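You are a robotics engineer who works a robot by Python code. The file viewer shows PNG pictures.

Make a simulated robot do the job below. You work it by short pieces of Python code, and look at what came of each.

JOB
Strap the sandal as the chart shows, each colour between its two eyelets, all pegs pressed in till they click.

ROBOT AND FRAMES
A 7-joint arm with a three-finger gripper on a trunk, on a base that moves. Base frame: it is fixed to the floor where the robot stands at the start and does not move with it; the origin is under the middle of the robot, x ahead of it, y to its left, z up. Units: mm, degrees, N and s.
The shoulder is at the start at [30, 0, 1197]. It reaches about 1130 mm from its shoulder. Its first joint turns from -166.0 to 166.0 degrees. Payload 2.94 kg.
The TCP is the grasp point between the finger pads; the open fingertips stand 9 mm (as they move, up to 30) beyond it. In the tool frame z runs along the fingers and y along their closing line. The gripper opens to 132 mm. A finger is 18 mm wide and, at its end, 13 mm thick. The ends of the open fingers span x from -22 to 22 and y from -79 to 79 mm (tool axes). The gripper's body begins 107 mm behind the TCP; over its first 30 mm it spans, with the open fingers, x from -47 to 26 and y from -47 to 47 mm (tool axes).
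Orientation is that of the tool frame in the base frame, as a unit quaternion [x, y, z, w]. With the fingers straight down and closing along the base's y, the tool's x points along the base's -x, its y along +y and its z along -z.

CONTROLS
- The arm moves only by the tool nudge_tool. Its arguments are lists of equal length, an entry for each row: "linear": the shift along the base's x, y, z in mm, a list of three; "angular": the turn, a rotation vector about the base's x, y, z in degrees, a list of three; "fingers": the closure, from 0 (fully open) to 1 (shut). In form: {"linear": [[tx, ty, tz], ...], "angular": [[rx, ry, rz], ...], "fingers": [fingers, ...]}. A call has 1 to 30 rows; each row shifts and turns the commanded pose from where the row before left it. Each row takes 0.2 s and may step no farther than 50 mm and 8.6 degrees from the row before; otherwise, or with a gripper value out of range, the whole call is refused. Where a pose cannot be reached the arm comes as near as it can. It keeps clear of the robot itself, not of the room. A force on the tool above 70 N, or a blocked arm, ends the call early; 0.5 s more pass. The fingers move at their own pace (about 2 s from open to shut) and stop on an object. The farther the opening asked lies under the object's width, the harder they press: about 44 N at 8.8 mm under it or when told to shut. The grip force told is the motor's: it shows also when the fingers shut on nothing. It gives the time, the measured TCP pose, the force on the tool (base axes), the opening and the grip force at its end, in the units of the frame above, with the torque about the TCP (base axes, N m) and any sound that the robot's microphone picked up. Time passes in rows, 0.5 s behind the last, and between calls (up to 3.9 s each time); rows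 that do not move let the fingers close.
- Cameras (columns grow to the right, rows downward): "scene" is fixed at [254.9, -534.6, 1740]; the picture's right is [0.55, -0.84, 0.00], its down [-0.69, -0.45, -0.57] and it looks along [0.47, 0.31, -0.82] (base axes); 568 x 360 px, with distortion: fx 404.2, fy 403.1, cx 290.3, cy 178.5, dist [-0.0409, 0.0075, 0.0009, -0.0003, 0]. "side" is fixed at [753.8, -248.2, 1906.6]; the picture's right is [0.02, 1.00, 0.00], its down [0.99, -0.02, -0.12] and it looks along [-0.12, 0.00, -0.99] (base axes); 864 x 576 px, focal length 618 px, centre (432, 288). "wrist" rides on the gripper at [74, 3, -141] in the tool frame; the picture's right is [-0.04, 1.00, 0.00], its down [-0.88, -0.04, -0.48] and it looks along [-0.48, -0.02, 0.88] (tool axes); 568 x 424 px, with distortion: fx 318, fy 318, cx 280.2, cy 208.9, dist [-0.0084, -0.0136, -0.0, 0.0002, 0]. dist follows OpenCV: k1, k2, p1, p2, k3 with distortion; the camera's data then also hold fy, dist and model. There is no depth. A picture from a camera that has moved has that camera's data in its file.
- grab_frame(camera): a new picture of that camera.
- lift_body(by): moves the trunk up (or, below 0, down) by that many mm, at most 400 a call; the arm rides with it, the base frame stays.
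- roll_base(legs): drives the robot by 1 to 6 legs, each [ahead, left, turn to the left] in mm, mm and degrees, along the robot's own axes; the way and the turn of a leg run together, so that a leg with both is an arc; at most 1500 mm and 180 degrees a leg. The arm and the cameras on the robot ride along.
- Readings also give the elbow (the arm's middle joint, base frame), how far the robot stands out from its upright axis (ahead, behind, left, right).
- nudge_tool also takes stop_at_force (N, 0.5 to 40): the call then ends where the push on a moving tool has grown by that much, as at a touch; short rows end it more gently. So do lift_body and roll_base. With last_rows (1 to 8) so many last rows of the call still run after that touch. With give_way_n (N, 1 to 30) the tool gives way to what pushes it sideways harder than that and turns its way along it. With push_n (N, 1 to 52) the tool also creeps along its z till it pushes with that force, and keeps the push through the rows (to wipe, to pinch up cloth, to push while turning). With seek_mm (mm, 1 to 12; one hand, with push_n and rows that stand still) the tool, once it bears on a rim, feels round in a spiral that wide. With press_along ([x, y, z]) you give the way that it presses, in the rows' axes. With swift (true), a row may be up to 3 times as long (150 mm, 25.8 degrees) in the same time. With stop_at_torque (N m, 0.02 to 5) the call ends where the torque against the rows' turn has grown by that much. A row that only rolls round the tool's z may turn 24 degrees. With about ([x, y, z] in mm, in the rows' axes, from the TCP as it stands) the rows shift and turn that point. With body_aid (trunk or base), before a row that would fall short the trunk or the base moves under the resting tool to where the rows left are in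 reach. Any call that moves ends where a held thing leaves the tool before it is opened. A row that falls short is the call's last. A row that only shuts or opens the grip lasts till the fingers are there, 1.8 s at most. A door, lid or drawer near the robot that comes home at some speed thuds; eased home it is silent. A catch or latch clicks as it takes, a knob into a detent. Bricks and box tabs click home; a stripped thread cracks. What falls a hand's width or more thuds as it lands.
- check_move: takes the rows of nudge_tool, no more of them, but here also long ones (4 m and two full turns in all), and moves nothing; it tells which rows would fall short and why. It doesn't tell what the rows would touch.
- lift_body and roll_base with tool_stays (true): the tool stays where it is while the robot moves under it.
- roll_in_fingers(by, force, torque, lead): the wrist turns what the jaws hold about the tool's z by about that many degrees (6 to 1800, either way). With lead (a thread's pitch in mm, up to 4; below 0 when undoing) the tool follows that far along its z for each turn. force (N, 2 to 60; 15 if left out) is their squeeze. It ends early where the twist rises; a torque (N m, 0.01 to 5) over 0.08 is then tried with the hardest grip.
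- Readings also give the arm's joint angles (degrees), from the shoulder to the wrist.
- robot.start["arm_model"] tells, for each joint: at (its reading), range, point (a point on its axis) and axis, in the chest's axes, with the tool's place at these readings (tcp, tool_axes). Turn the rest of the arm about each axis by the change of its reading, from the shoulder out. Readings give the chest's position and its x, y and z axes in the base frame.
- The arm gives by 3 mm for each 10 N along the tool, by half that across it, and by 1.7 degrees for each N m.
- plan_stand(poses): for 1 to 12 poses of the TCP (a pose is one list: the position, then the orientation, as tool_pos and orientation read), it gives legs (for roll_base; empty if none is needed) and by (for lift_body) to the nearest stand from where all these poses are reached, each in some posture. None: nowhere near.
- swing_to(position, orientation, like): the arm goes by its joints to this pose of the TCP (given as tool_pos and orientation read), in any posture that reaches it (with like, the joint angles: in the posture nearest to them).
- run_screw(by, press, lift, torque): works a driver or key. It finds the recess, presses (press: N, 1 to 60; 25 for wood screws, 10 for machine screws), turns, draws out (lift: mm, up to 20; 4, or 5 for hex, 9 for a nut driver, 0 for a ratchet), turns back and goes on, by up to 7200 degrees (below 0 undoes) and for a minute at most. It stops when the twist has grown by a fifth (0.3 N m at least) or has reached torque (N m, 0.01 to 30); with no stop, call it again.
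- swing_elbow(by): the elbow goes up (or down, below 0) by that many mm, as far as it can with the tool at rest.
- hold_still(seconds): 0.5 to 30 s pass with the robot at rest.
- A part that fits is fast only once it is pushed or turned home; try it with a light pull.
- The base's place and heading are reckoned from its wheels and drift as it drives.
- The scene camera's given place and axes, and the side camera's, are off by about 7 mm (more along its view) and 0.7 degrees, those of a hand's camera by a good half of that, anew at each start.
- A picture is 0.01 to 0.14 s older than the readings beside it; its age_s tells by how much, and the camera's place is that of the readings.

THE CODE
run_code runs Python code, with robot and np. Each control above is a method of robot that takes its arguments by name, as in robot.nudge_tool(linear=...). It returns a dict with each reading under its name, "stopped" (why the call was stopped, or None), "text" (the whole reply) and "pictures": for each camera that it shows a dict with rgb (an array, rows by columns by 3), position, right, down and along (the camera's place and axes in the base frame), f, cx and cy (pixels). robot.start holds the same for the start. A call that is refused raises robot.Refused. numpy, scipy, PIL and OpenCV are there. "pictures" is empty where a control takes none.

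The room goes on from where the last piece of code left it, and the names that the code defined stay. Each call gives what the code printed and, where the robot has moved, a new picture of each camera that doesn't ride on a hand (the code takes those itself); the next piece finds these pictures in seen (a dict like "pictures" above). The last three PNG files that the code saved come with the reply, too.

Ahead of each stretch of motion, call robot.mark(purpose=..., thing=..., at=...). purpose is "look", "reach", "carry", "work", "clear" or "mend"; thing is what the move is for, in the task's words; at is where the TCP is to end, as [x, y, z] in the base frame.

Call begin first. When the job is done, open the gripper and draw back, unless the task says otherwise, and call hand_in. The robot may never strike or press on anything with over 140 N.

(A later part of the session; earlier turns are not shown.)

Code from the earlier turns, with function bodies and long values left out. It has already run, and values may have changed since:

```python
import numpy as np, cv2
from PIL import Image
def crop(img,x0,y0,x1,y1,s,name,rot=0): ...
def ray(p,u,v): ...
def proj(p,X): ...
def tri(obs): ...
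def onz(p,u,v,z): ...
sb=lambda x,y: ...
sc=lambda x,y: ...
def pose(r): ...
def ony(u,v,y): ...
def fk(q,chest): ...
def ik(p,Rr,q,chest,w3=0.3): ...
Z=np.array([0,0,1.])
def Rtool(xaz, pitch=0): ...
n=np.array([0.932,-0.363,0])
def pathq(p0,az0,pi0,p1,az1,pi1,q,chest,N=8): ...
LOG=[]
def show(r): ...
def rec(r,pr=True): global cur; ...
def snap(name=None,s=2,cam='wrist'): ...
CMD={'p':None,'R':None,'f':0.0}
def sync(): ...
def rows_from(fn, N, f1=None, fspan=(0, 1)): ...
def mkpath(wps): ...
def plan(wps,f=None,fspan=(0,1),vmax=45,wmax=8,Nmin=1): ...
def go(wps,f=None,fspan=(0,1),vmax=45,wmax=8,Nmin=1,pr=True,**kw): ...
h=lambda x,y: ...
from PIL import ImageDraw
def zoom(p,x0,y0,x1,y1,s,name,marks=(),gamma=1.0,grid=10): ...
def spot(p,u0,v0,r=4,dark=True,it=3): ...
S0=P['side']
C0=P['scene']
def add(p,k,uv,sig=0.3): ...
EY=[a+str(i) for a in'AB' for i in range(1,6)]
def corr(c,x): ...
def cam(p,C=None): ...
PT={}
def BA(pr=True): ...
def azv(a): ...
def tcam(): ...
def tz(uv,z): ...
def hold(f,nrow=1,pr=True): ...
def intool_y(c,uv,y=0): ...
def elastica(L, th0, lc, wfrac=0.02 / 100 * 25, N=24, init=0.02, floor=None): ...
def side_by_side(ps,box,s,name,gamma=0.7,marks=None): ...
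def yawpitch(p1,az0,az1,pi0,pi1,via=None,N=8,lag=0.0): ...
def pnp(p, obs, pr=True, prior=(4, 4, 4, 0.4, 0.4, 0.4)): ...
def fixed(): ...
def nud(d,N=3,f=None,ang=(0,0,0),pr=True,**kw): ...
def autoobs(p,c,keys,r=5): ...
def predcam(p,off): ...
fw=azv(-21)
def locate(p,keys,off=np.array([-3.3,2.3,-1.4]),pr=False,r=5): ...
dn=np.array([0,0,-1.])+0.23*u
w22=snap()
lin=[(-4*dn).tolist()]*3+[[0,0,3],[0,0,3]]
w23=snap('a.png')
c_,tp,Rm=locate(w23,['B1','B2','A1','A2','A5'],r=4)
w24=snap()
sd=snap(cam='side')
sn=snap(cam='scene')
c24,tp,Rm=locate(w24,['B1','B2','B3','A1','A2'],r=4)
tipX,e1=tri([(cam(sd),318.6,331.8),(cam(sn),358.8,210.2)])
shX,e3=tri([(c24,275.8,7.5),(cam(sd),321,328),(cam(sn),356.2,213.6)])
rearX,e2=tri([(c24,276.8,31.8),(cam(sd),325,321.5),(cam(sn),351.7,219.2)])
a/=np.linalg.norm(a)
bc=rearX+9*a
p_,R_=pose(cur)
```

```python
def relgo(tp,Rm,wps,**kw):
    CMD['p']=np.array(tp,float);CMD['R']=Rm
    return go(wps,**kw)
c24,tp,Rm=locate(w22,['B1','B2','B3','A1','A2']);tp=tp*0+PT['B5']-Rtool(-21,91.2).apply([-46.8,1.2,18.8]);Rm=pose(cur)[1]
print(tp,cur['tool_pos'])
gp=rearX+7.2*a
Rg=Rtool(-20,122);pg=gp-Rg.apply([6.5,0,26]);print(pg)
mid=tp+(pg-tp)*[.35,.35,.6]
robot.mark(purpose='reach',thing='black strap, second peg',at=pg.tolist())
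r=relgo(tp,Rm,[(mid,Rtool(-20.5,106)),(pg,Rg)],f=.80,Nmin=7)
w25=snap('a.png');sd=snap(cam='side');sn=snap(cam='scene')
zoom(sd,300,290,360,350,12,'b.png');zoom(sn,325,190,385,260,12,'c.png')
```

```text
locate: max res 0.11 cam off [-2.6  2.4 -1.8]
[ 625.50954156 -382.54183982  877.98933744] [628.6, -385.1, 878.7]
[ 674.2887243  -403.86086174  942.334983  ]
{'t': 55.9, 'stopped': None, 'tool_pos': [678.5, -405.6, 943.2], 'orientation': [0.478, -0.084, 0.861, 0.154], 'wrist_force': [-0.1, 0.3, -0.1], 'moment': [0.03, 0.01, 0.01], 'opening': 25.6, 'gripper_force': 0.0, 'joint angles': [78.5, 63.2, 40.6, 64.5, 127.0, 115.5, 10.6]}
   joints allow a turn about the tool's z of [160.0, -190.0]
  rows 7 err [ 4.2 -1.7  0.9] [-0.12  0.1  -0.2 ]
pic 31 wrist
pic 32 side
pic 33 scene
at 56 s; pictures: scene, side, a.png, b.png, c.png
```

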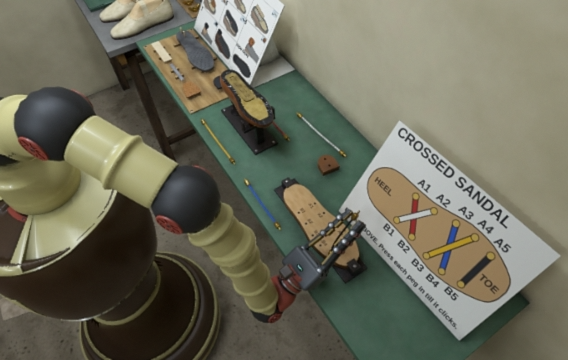

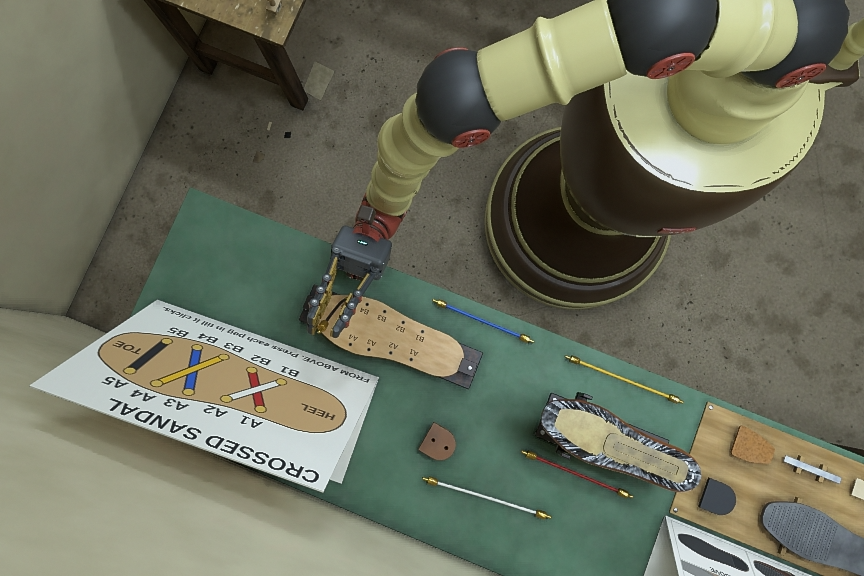

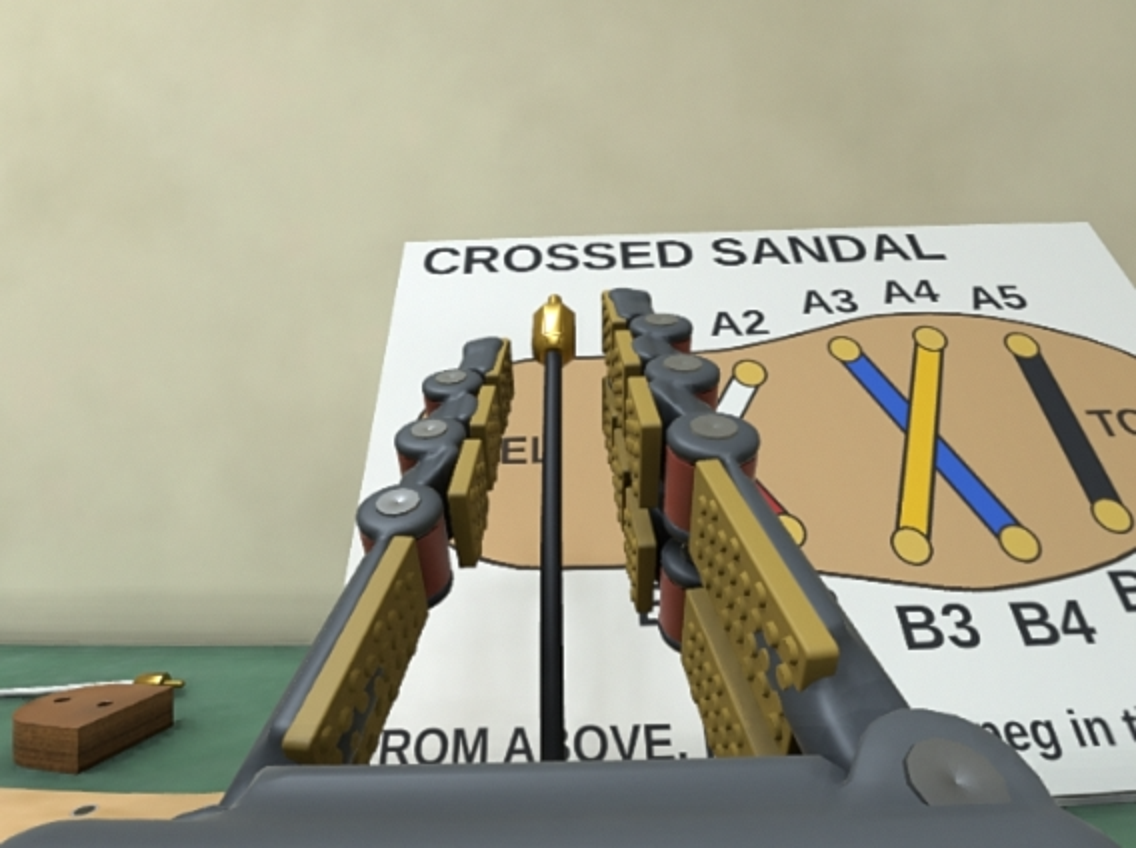

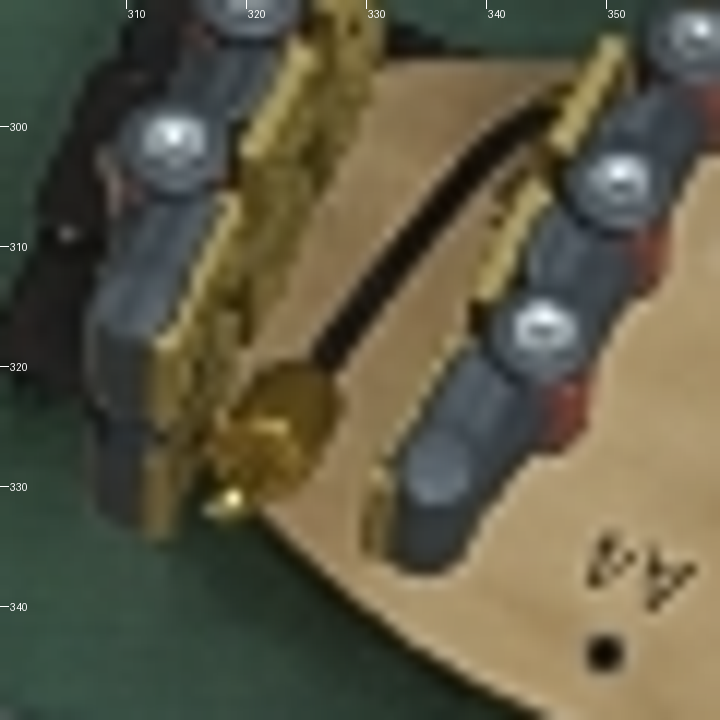

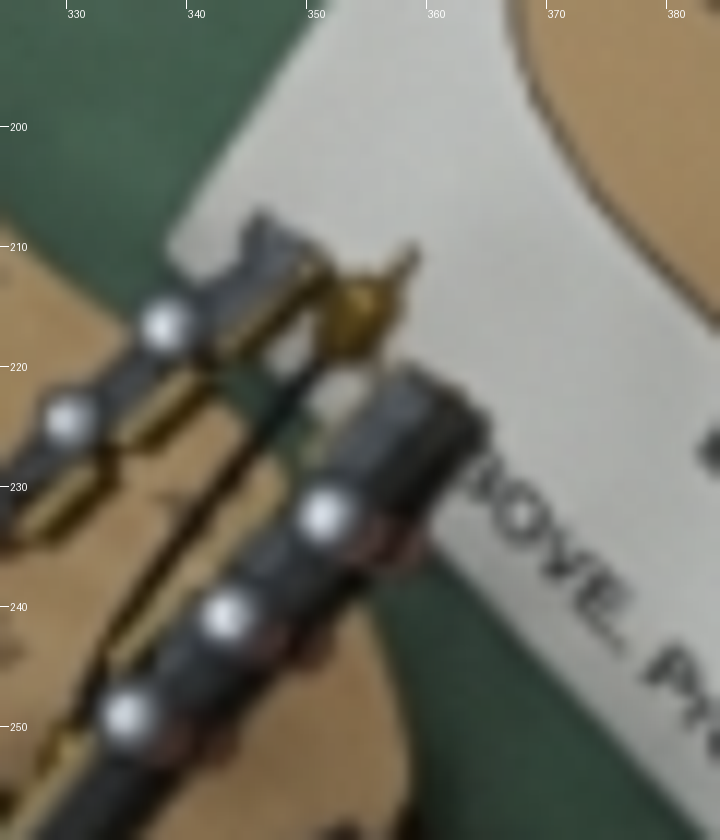

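```python
zoom(w25,210,135,350,230,9,'a.png',gamma=.8)
def tx(uv,x):
    o,d=ray(tcam(),*uv);return o+d*(x-o[0])/d[0]
for nm,uv,x in[('th1',(449,377),9.5),('th2',(428,428),9.5),('th3',(397,501),9.5),('f1',(663,318),22.5),('f2',(685,363),22.5),('f3',(713,427),22.5)]:
    print(nm,tx(h(*uv),x).round(1))
Rr=pose(cur)[1]
for nm,a_,b_ in[('th1',(344.7,316.8),(338.2,216.7)),('th2',(351,304.8),(330,224.5)),('f1',(313.9,301.3),(351.5,232.5))]:
    X,e=tri([(cam(sd),*a_),(cam(sn),*b_)]);print(nm,Rr.inv().apply(X-pg).round(1),np.round(e,1))
print('peg',Rr.inv().apply(np.array([rearX,shX,tipX])-pg).round(1),proj(tcam(),Rr.inv().apply(np.array([rearX,shX,tipX])-pg)).round(1))
```

```text
th1 [  9.5 -26.    2.7]
th2 [  9.5 -26.4 -23.2]
th3 [  9.5 -27.  -49.4]
f1 [22.5 26.3  3.3]
f2 [ 22.5  27.  -23.6]
f3 [ 22.5  27.1 -49.9]
th1 [  7.5 -25.    1.4] [0. 0.]
th2 [  6.6 -25.9 -24.4] [0.3 0.3]
f1 [19.6 25.9  0.9] [0. 0.]
peg [[ 4.2  0.  19.2]
 [ 9.4 -0.  35.6]
 [12.9 -0.1 45.3]] [[277.7 182.7]
 [277.5 163.3]
 [277.3 152.2]]
at 56 s; pictures: a.png
```

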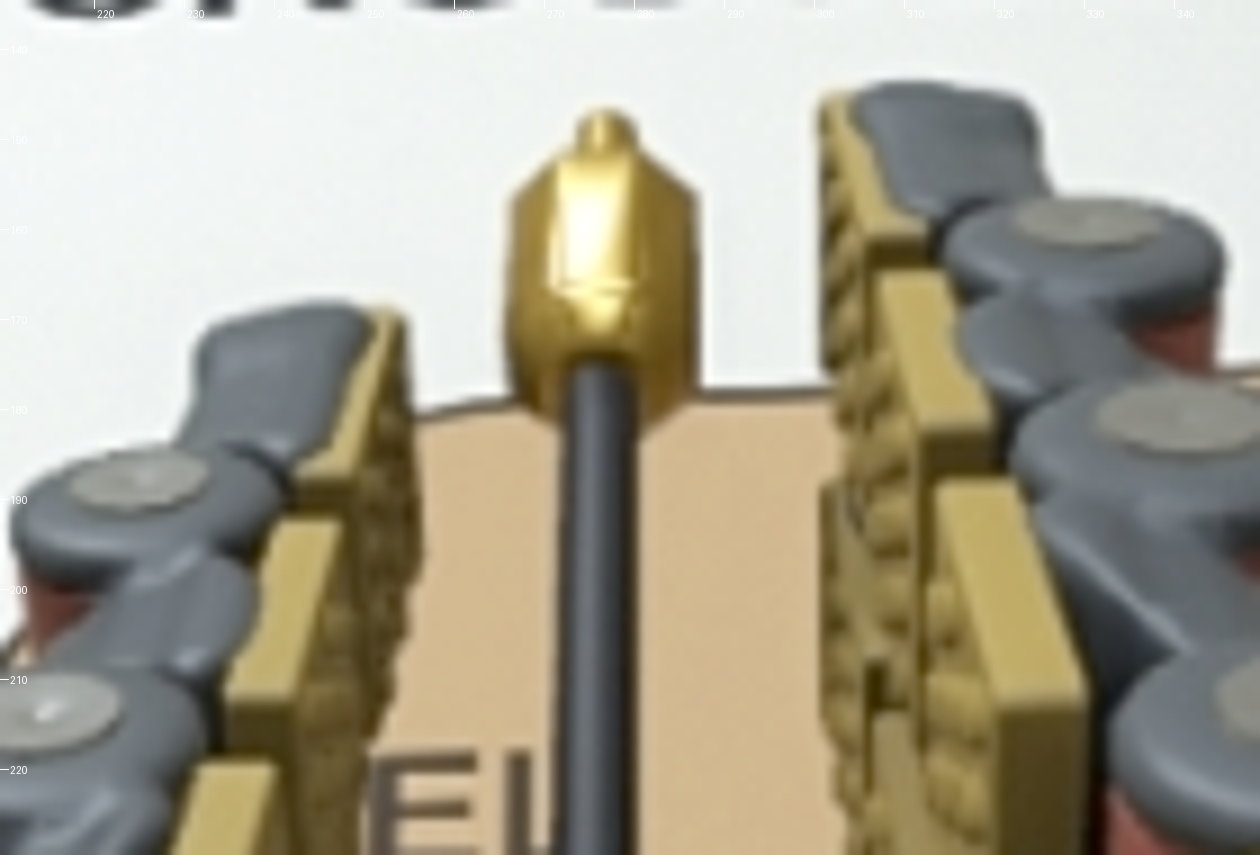

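```python
d=Rr.apply([2.7,-0.3,1.6])
robot.mark(purpose='reach',thing='black strap, second peg',at=(pose(cur)[0]+d).tolist())
r=rec(robot.nudge_tool(linear=[(d*.6).tolist(),(d*.4).tolist(),[0,0,0],[0,0,0]],angular=[[0,0,0]]*4,fingers=[.82,.84,1,1]));CMD['f']=1
w26=snap();sd=snap(cam='side');sn=snap(cam='scene')
zoom(w26,235,135,325,230,9,'a.png',gamma=.8)
zoom(sd,300,290,360,350,12,'b.png');zoom(sn,325,190,385,260,12,'c.png')
```

```text
{'t': 57.6, 'stopped': None, 'tool_pos': [678.4, -405.3, 946.4], 'orientation': [0.478, -0.084, 0.86, 0.155], 'wrist_force': [-0.4, -0.4, 0.5], 'moment': [-0.02, 0.02, 0.0], 'opening': 11.7, 'gripper_force': 43.9, 'joint angles': [78.5, 62.6, 40.7, 65.0, 126.9, 115.4, 10.5]}
   mean force [0.4, 0.54, -0.12]
   joints allow a turn about the tool's z of [160.0, -190.0]
pic 34 wrist
pic 35 side
pic 36 scene
at 58 s; pictures: scene, side, a.png, b.png, c.png
```

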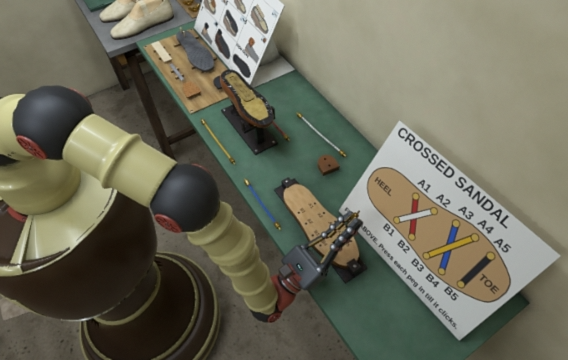

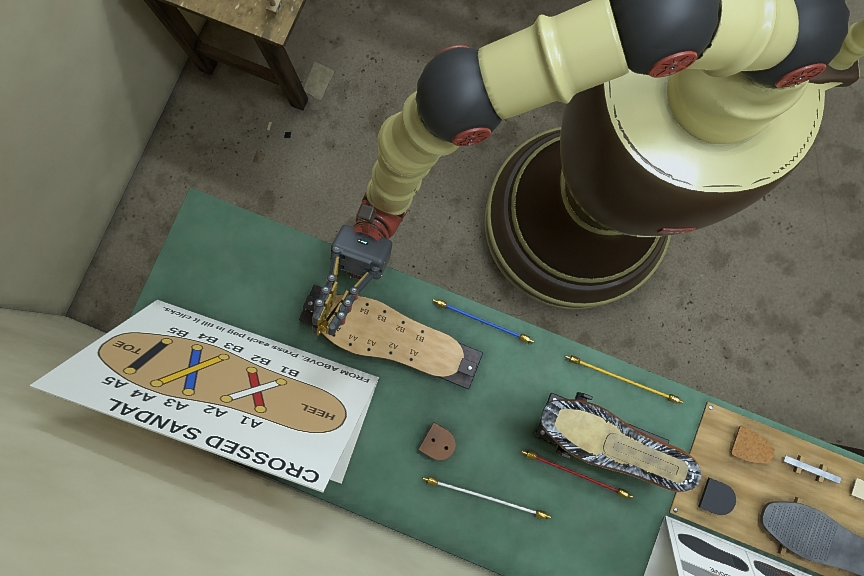

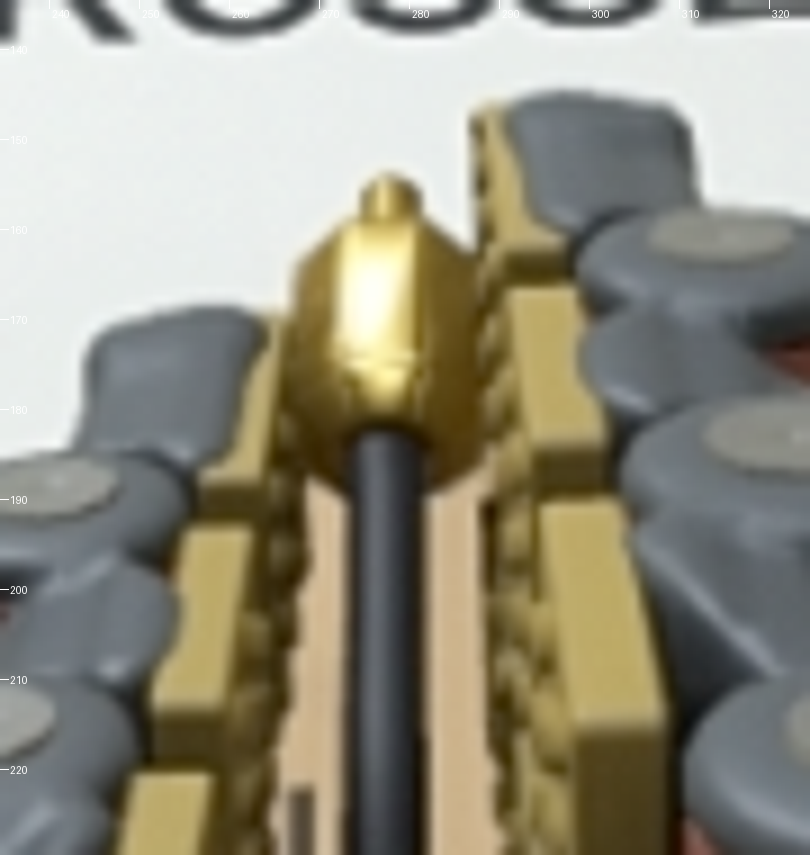

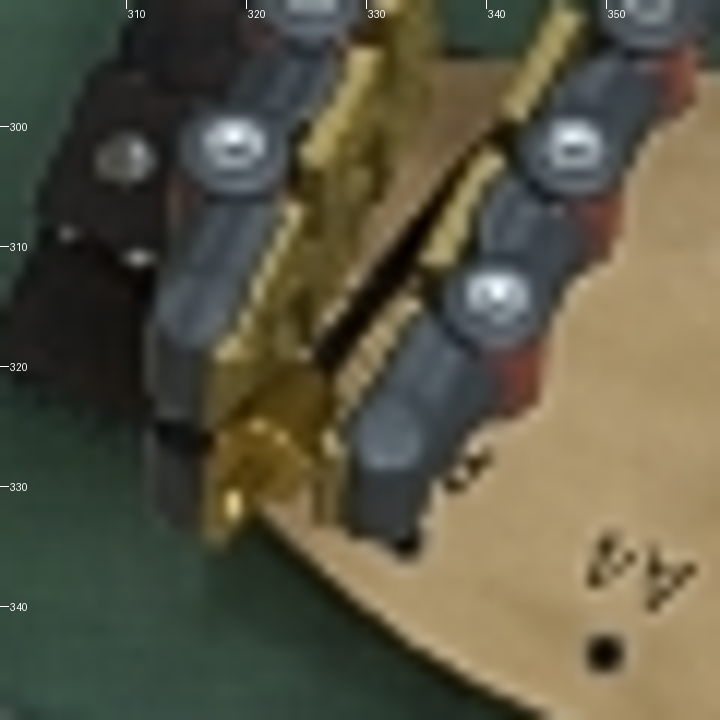

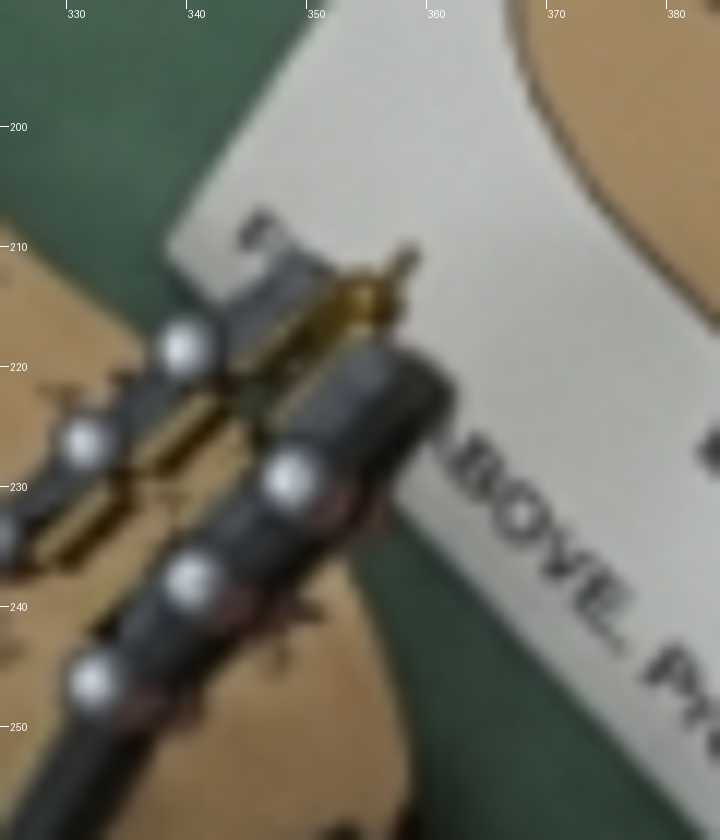

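```python
def pegwire(tip,a,side):
    a=np.array(a,float)/np.linalg.norm(a);b=np.array(side,float);b=b-a*(a@b);b/=np.linalg.norm(b);c=np.cross(a,b);L=[]
    rr=6.15/np.cos(np.pi/8);V=[rr*(np.cos(t)*b+np.sin(t)*c) for t in np.pi/8+np.arange(8)*np.pi/4]
    for i in range(8):
        L+=[(tip-11*a+V[i],tip-24.5*a+V[i]),(tip-11*a+V[i],tip-11*a+V[i-1]),(tip-24.5*a+V[i],tip-24.5*a+V[i-1])]
    for s,rad in((1,2.),(28,2.5)):
        for t in np.arange(12)*np.pi/6: L.append((tip-s*a+rad*(np.cos(t)*b+np.sin(t)*c),tip-s*a+rad*(np.cos(t+.52)*b+np.sin(t+.52)*c)))
    return L
def overlay(p,c,wires,box,s,name,gamma=.8,marks=()):
    zoom(p,*box,s,name,marks,gamma);im=Image.open(name).copy();d=ImageDraw.Draw(im)
    for A,B in wires:
        U=(proj(c,np.array([A,B]))-box[:2]+.5)*s;d.line(U.ravel().tolist(),fill=(0,255,255))
    im.save(name)
aT=np.array([np.sin(np.radians(18.4)),0,np.cos(np.radians(18.4))]);tipT=np.array([12.0,-0.1,45.0])
overlay(w26,tcam(),pegwire(tipT,aT,[0,1,0]),(255,145,300,200),16,'a.png')
CH=np.array([tri([(cam(S0),*a_),(cam(C0),*b_)])[0] for a_,b_ in[((379,377),(339,211)),((324,492),(399,121)),((30,385),(560,256)),((157,300),(459,340))]]);print(CH.round())
chn=np.linalg.svd(CH-CH.mean(0))[2][2];chn*=-np.sign(chn@n);print(chn)
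che=(CH[3]-CH[0])/np.linalg.norm(CH[3]-CH[0]);chu=np.cross(che,chn);chu*=np.sign(chu[2])
def chartdist(X):
    D=X-CH[0];a_=D@che;b_=D@chu;c_=D@chn
    return np.sqrt(np.maximum(0,np.maximum(-a_,a_-421))**2+np.maximum(0,np.maximum(-b_,b_-300))**2+np.maximum(c_,0)**2)
tc=tcam()
HAND=np.array([tc['position']+i*14*tc['right']+j*14*tc['down']+k*tc['along'] for i in(-1,1) for j in(-1,1) for k in(3,-30)]+[[x,y,z] for x in(-47,30) for y in(-48,48) for z in(-107,-175)]+[[x,y,z] for x in(-22,22) for y in(-22,22) for z in(30,)]+[[55*np.cos(t),55*np.sin(t),-268] for t in np.arange(12)*np.pi/6])
def clear(p,Rr): 
    X=p+Rr.apply(HAND);return chartdist(X).min().round(),X[:,2].min().round()
for azf in(-21,0,14,24):
    Rg=Rtool(azf,-18.4);print(azf,clear(PT['A5']+[0,0,-11]-Rg.apply(tipT),Rg))
```

```text
[[ 777. -342.  800.]
 [ 919. -394. 1056.]
 [ 771. -786. 1061.]
 [ 631. -734.  803.]]
[-0.80663579  0.3075853   0.50470782]
-21 (np.float64(4.0), np.float64(832.0))
0 (np.float64(7.0), np.float64(832.0))
14 (np.float64(18.0), np.float64(832.0))
24 (np.float64(30.0), np.float64(832.0))
at 58 s; pictures: a.png
```

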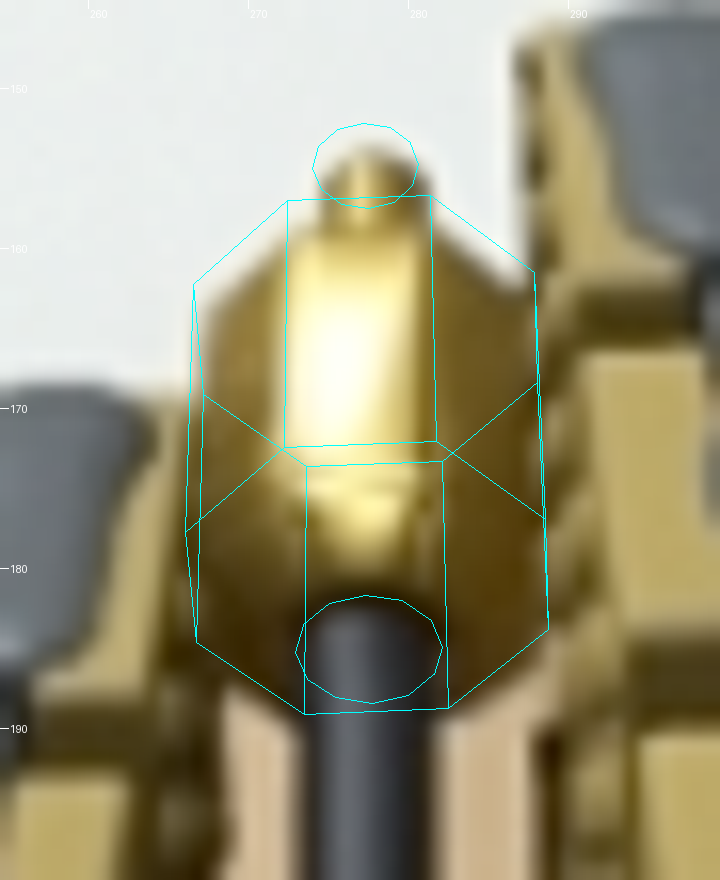

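```python
tipT=np.array([11.0,0,44.7]);mis=18.4
def arcpath(B,L,tip0,R0_,az0,pi0,tip1,az1,pi1,tipT,aT,N=10,azlag=0.3,bulge=1.0):
    base=PT[B]+[0,0,17];out=[]
    def arc(Rr,az):
        a=Rr.apply(aT);ph=np.arccos(np.clip(a[2],-1,1));return base+L/ph*((1-np.cos(ph))*azv(az)+np.sin(ph)*Z)+28*a
    azB=np.degrees(np.arctan2(*(tip1-base)[[1,0]]));azA=np.degrees(np.arctan2(*(tip0-base)[[1,0]]))
    e0=tip0-arc(R0_,azA);e1=tip1-arc(Rtool(az1,pi1),azB)
    for s in np.linspace(0,1,N+1)[1:]:
        k=np.clip((s-azlag)/(1-azlag),0,1);k=k*k*(3-2*k)
        Rr=Rtool(az0+(az1-az0)*k,pi0+(pi1-pi0)*s)
        t=arc(Rr,azA+(azB-azA)*s)+e0*(1-s)+e1*s**bulge
        out.append((t-Rr.apply(tipT),Rr))
    return out
Rr=pose(cur)[1];tp=tipX-Rr.apply(tipT)
wps=arcpath('B5',119,tipX,Rr,-20,122,PT['A5']+[0,0,14],14,-mis,tipT,aT)
for p_,R_ in wps: print((p_+R_.apply(tipT)-PT['B5']).round(),clear(p_,R_),chartdist((p_+R_.apply(tipT))[None]).round())
CMD['p']=tp;CMD['R']=Rr
rw=plan(wps,wmax=8);print(len(rw['linear']),robot.check_move(**rw)['text'])
```

```text
[ 74. -29. 136.] (np.float64(93.0), np.float64(809.0)) [108.]
[ 85. -34. 124.] (np.float64(85.0), np.float64(868.0)) [92.]
[ 93. -37. 109.] (np.float64(79.0), np.float64(910.0)) [77.]
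[ 98. -38.  93.] (np.float64(75.0), np.float64(901.0)) [64.]
[100. -37.  77.] (np.float64(66.0), np.float64(892.0)) [55.]
[ 98. -34.  61.] (np.float64(55.0), np.float64(884.0)) [50.]
[ 92. -31.  46.] (np.float64(47.0), np.float64(878.0)) [48.]
[ 83. -28.  33.] (np.float64(43.0), np.float64(873.0)) [50.]
[ 71. -26.  22.] (np.float64(42.0), np.float64(867.0)) [54.]
[ 58. -25.  14.] (np.float64(30.0), np.float64(856.0)) [61.]
23 every row is in reach
at 58 s; pictures: scene, side
```

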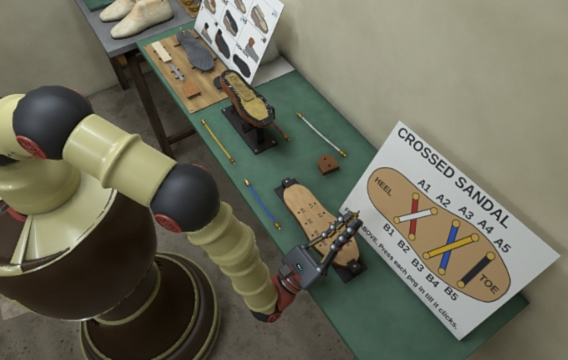

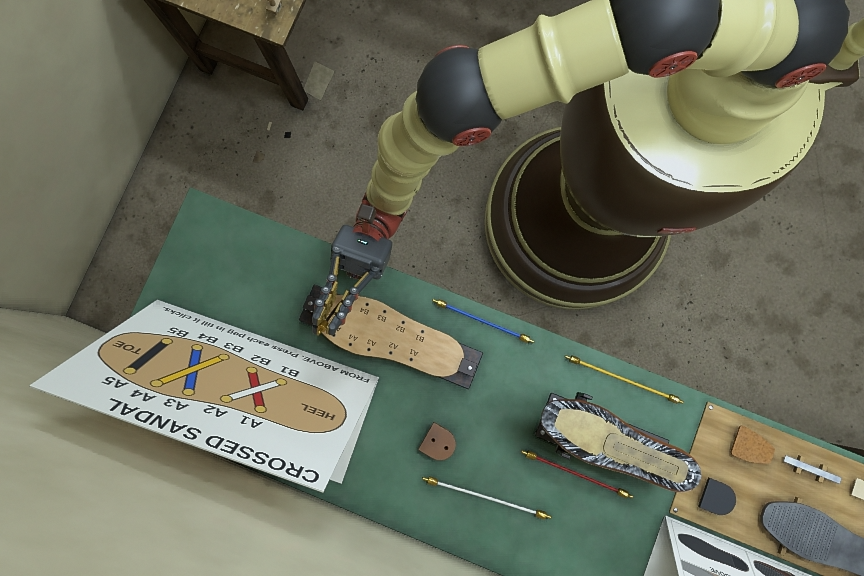

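```python
robot.mark(purpose='carry',thing='black strap, second peg to A5',at=wps[-1][0].tolist())
r=go(wps,wmax=8)
w27=snap('a.png');sn=snap(cam='scene');zoom(sn,300,180,400,280,9,'c.png')
overlay(w27,tcam(),pegwire(tipT,aT,[0,1,0]),(245,125,315,215),10,'b.png',marks=proj(cam(w27),[PT[k] for k in EY]))
```

```text
{'t': 62.6, 'stopped': None, 'tool_pos': [707.9, -417.8, 893.4], 'orientation': [0.98, 0.119, -0.157, 0.019], 'wrist_force': [-0.4, 0.3, 0.4], 'moment': [-0.02, -0.04, 0.0], 'opening': 11.7, 'gripper_force': 44.0, 'joint angles': [54.1, 53.4, 6.9, 71.9, -20.2, 56.0, 124.7]}
   joints allow a turn about the tool's z of [40.0, -290.0]
  rows 23 err [ 3.  -3.   1.9] [ 0.05 -0.19 -0.15]
pic 37 wrist
pic 38 scene
at 63 s; pictures: scene, side, a.png, c.png, b.png
```

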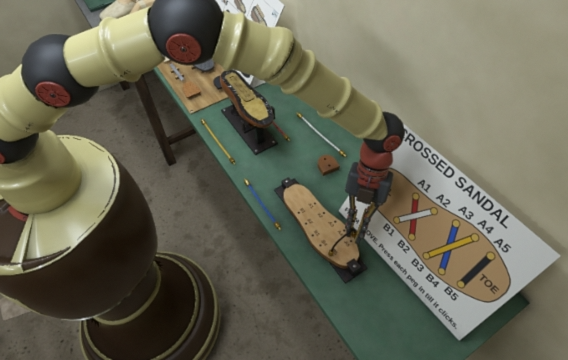

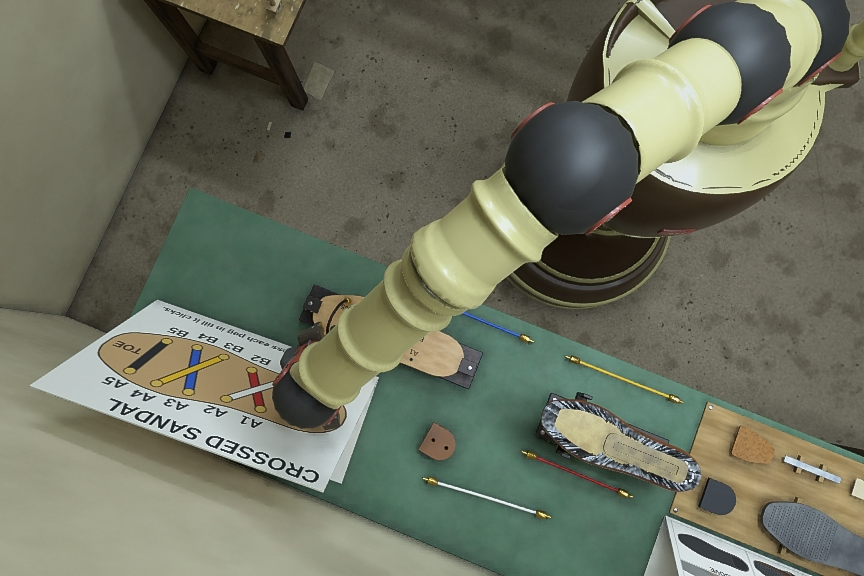

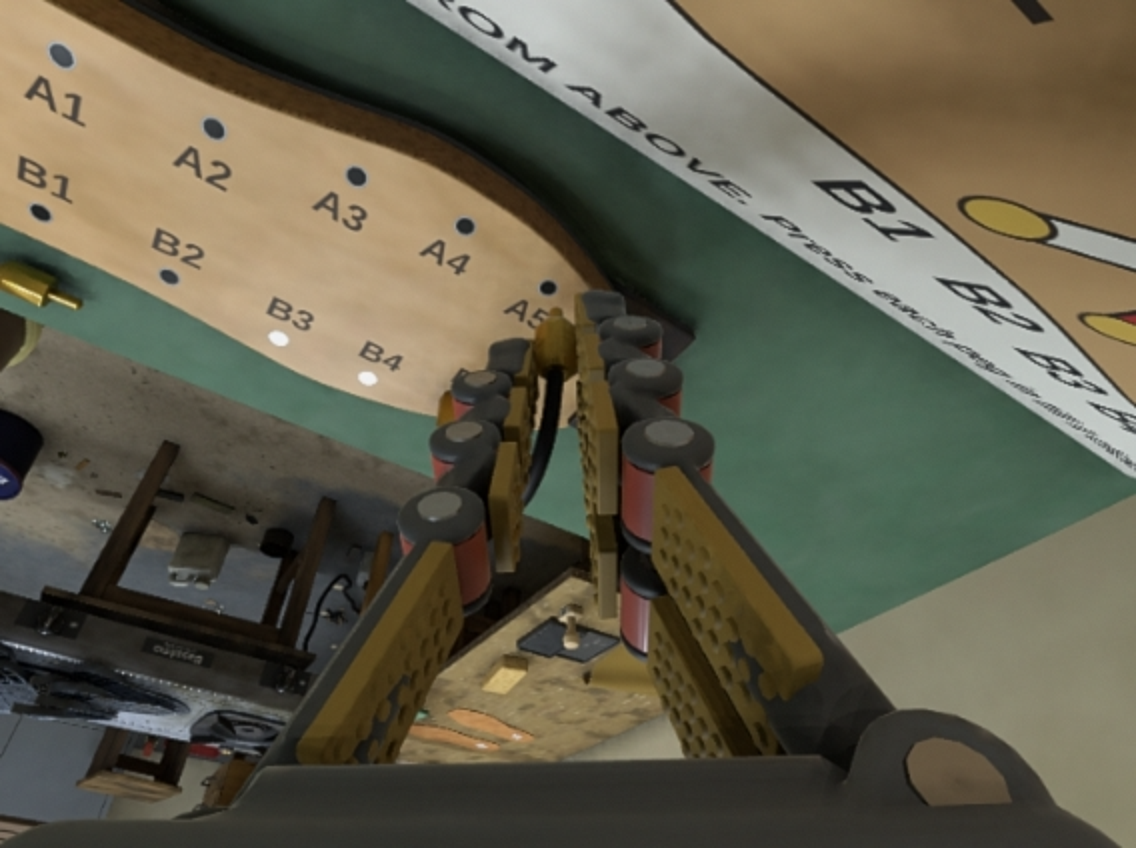

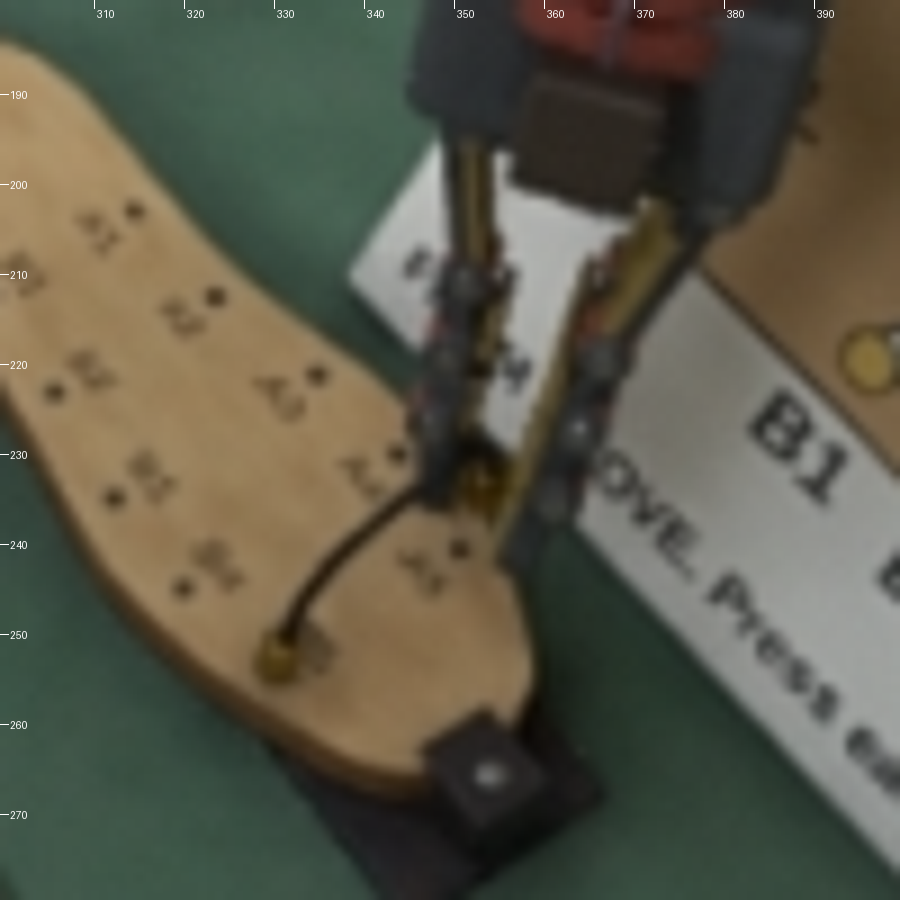

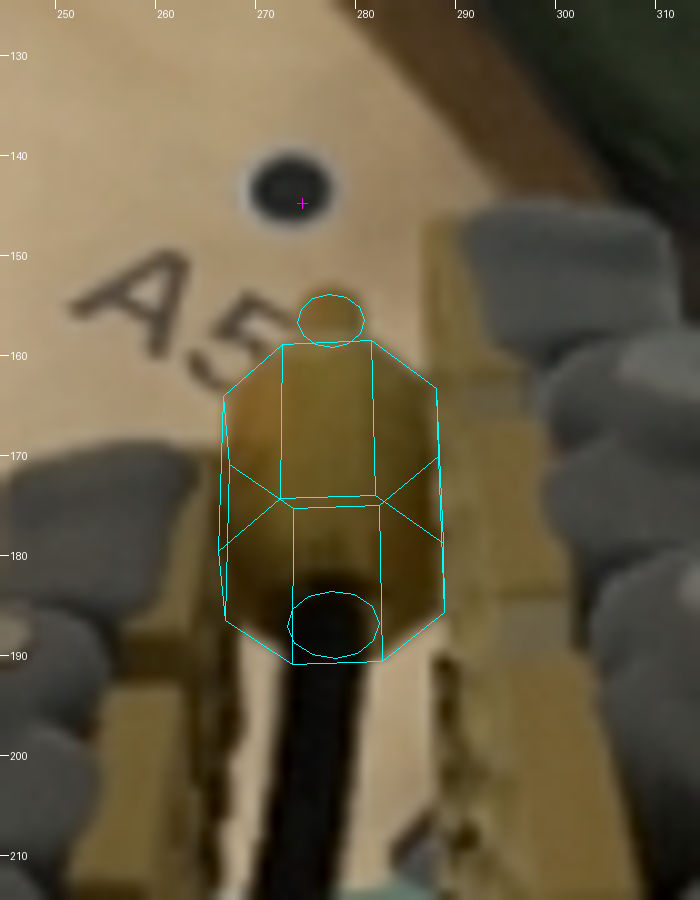

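```python
def locate(p,keys,off=np.zeros(3),pr=False,r=5,bright=(),extra=None):
    def ao(c):
        U=proj(c,np.array([PT[k] for k in keys]));o={}
        for k,uv in zip(keys,U):
            dist=(PT[k]-c['position'])@c['along'];rr=r if r else int(np.clip(round(318*2.6/dist*1.5),3,10))
            o[k]=spot(p,*uv,r=rr,dark=k not in bright)
        o.update(extra or {});return o
    c,tp,Rm=pnp(p,ao(predcam(p,off)),False)
    ob=ao(c);c,tp,Rm=pnp(p,ob,pr)
    e=np.abs(proj(c,np.array([PT[k] for k in keys]))-np.array([ob[k] for k in keys])).max(1)
    print('  locate: res',dict(zip(keys,e.round(1).tolist())),'cam off',(c['position']-cam(p)['position']).round(1));return c,tp,Rm
c_,tp,Rm=locate(w27,['A1','A2','A3','A4','A5','B1','B2','B3','B4'],r=0,bright=('B3','B4'),pr=True)
tipT=np.array([11.1,0,44.7])
d=PT['A5']-(tp+Rm.apply(tipT));print('A5 - tip',d,'axis',Rm.apply(aT))
robot.mark(purpose='carry',thing='black strap, second peg to A5',at=(pose(cur)[0]+d+[0,0,2.5]).tolist())
nud(d+[0,0,2.5],3)
w28=snap();c_,tp,Rm=locate(w28,['A1','A2','A3','A4','B1','B2'],r=0)
d=PT['A5']-(tp+Rm.apply(tipT));print('A5 - tip',d)
overlay(w28,tcam(),pegwire(tipT,aT,[0,1,0])[-24:],(250,135,305,195),14,'b.png',marks=proj(c_,[PT['A5']]))
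```

```text
pnp [-1.44 -1.15  1.74  0.06 -0.39 -0.09] sd [0.5  0.54 0.42 0.14 0.15 0.08] res {'A1': [-0.0, -0.0], 'A2': [-0.0, -0.1], 'A3': [0.0, 0.1], 'A4': [0.0, 0.0], 'A5': [-0.0, 0.0], 'B1': [-0.0, 0.0], 'B2': [0.1, 0.1], 'B3': [-0.0, -0.1], 'B4': [-0.0, -0.1]} 
 map-minus-reading at TCP [-0.09  1.14  1.46]
  locate: res {'A1': 0.0, 'A2': 0.1, 'A3': 0.1, 'A4': 0.0, 'A5': 0.0, 'B1': 0.0, 'B2': 0.1, 'B3': 0.1, 'B4': 0.1} cam off [-1.4 -1.2  1.7]
A5 - tip [ -3.622796     1.80407404 -17.30829148] axis [ 0.01294468  0.00102314 -0.99991569]
{'t': 63.4, 'stopped': None, 'tool_pos': [704.6, -413.9, 877.5], 'orientation': [0.98, 0.121, -0.156, 0.019], 'wrist_force': [1.0, 0.4, -0.2], 'moment': [0.0, -0.02, -0.02], 'opening': 11.7, 'gripper_force': 43.8, 'joint angles': [54.2, 54.0, 7.6, 72.1, -20.5, 54.7, 125.1]}
   joints allow a turn about the tool's z of [40.0, -290.0]
pic 39 wrist
  locate: res {'A1': 0.0, 'A2': 0.1, 'A3': 0.1, 'A4': 0.1, 'B1': 0.0, 'B2': 0.1} cam off [-2.   0.9  1. ]
A5 - tip [ 0.20837821 -0.82905895 -1.87209916]
at 63 s; pictures: scene, side, b.png
```

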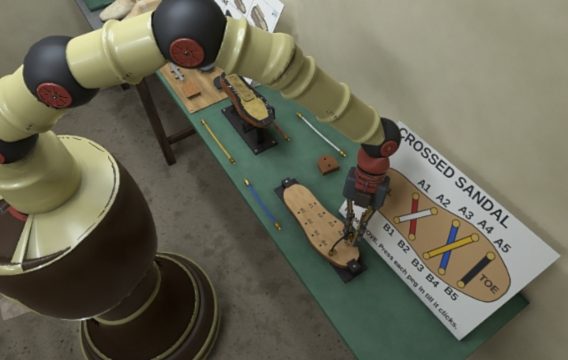

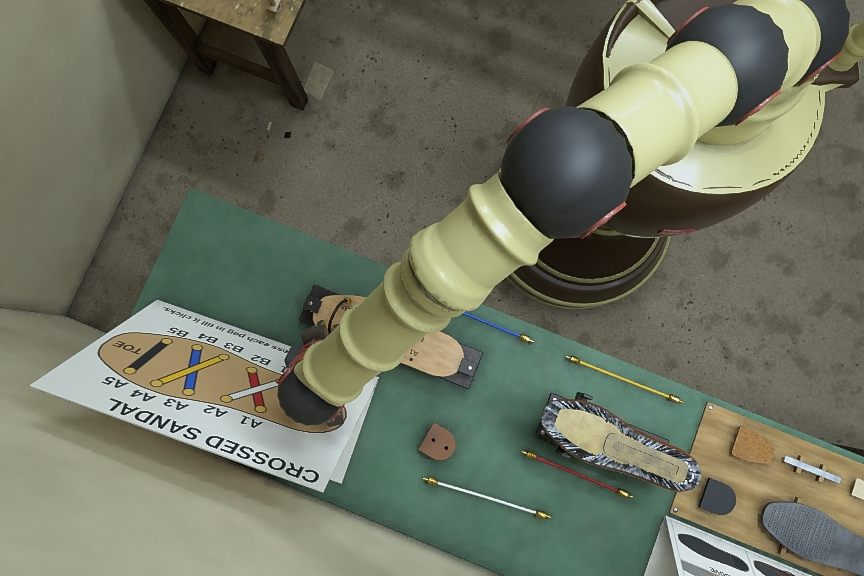

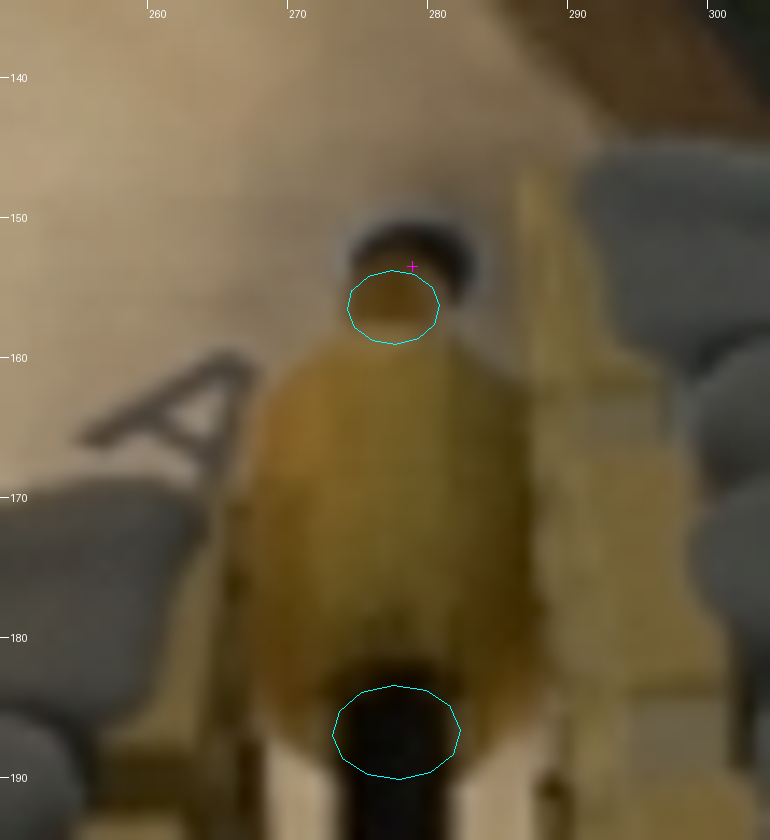

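```python
lin=[[0.3,-0.6,-1.0]]+[[0,0,-2]]*12
robot.mark(purpose='work',thing='black strap, press second peg home in A5',at=(pose(cur)[0]+[0,0,-13]).tolist())
r=rec(robot.nudge_tool(linear=lin,angular=[[0,0,0]]*len(lin),fingers=[1]*len(lin),stop_at_force=26));print(r['text'])
w29=snap('a.png');c_,tp,Rm=locate(w29,['A1','A2','A3','A4','B1','B2'],r=0)
d=PT['A5']-(tp+Rm.apply(tipT));print('A5 - tip',d)
overlay(w29,c_,pegwire(PT['A5']-[0,0,11],-Z,Rm.apply([0,1,0])),(250,135,305,200),14,'b.png')
zoom(w29,250,135,305,200,14,'c.png',gamma=.7)
```

```text
{'t': 66.2, 'stopped': None, 'tool_pos': [704.9, -416.4, 865.9], 'orientation': [0.98, 0.12, -0.161, 0.021], 'wrist_force': [-5.6, 3.3, 23.2], 'moment': [0.09, 0.22, -0.03], 'opening': 11.7, 'gripper_force': 44.6, 'joint angles': [54.1, 56.1, 7.7, 70.3, -21.0, 54.8, 125.6]}
   joints allow a turn about the tool's z of [40.0, -290.0]
   heard snap
t: 66.2
tool_pos: [704.9, -416.4, 865.9]
orientation: [0.98, 0.12, -0.161, 0.021]
wrist_force: [-5.6, 3.3, 23.2]
moment: [0.09, 0.22, -0.03]
opening: 11.7
gripper_force: 44.6
joint angles: [54.1, 56.1, 7.7, 70.3, -21.0, 54.8, 125.6]
elbow: [596.7, -128.6, 1378.7]
joints allow a turn about the tool's z of: [40.0, -290.0]
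trunk travel left (down, up): [-256.0, 284.0]
robot x, y, heading: [326.2, 199.3, -0.0]
stands out: [527.0, 296.0, 283.0, 655.0]
chest position: [328.7, 194.7, 1192.0]
chest axes: [[1.0, 0.0009, -0.0019], [-0.0009, 1.0, 0.0012], [0.0019, -0.0012, 1.0]]
heard: snap
pic 40 wrist
Traceback (most recent call last):
  File "code44", line 5, in <module>
    w29=snap('a.png');c_,tp,Rm=locate(w29,['A1','A2','A3','A4','B1','B2'],r=0)
                               ~~~~~~^^^^^^^^^^^^^^^^^^^^^^^^^^^^^^^^^^^^^^^^^
  File "code43", line 9, in locate
    c,tp,Rm=pnp(p,ao(predcam(p,off)),False)
                  ~~^^^^^^^^^^^^^^^^
  File "code43", line 7, in ao
    o[k]=spot(p,*uv,r=rr,dark=k not in bright)
         ~~~~^^^^^^^^^^^^^^^^^^^^^^^^^^^^^^^^^
  File "code9", line 8, in spot
    bg=np.percentile(a,35);wt=np.clip(a-bg-0.25*(a.max()-bg),0,None)
IndexError: index -1 is out of bounds for axis 0 with size 0
at 66 s; pictures: scene, side, a.png
```

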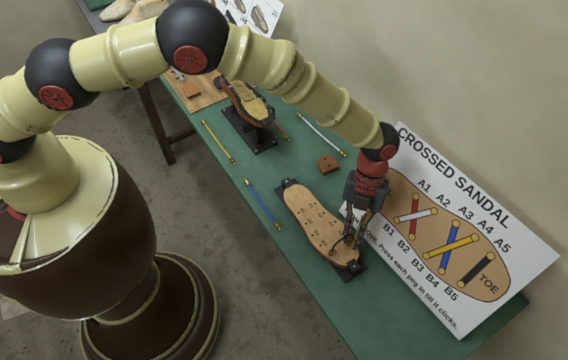

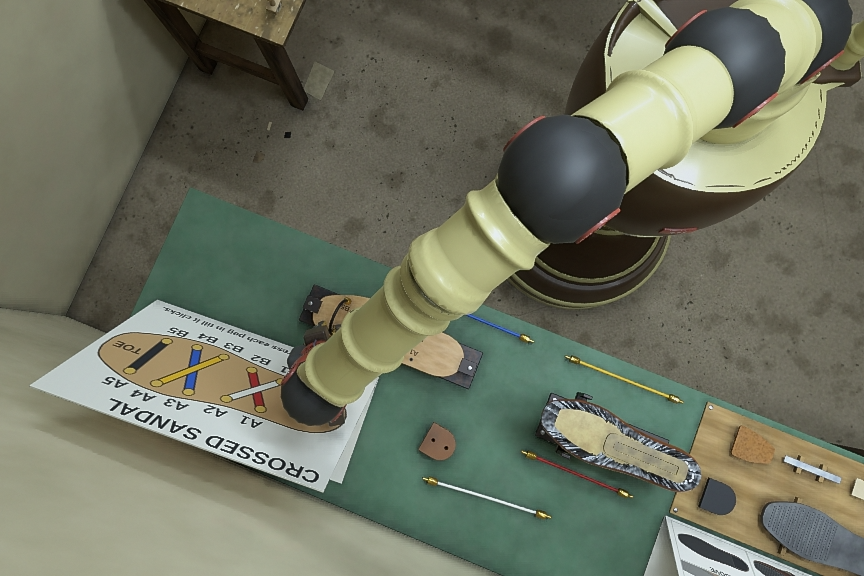

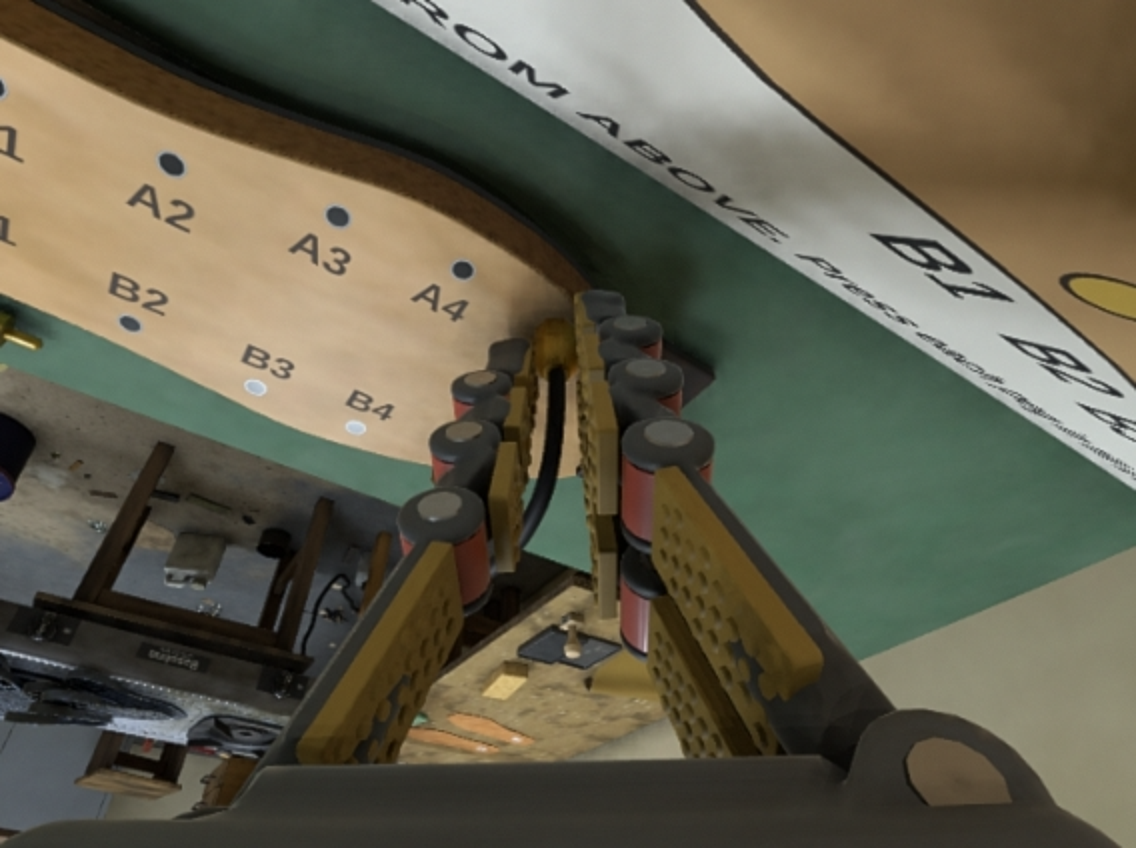

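```python
c_,tp,Rm=locate(w29,['A2','A3','A4','B2','B3','B4'],r=0,bright=('B3','B4'))
d=PT['A5']-(tp+Rm.apply(tipT));print('A5 - tip',d)
overlay(w29,c_,pegwire(PT['A5']-[0,0,11],-Z,Rm.apply([0,1,0]))[:24],(250,140,305,200),14,'b.png')
side_by_side([w28,w29],(255,145,300,200),14,'c.png')
print([(l['t'],l['heard']) for l in LOG if 'heard' in l])
print('finger corner above sole',(tp+Rm.apply([22,6,29.8]))[2]-PT['A5'][2])
```

```text
locate: res {'A2': 0.1, 'A3': 0.1, 'A4': 0.1, 'B2': 0.3, 'B3': 0.9, 'B4': 0.1} cam off [-1.4  0.6  0.3]
A5 - tip [ 0.59552829  0.1208308  11.3394447 ]
[(66.2, 'snap')]
finger corner above sole -0.7176333311415419
at 66 s; pictures: b.png, z.png, c.png
```

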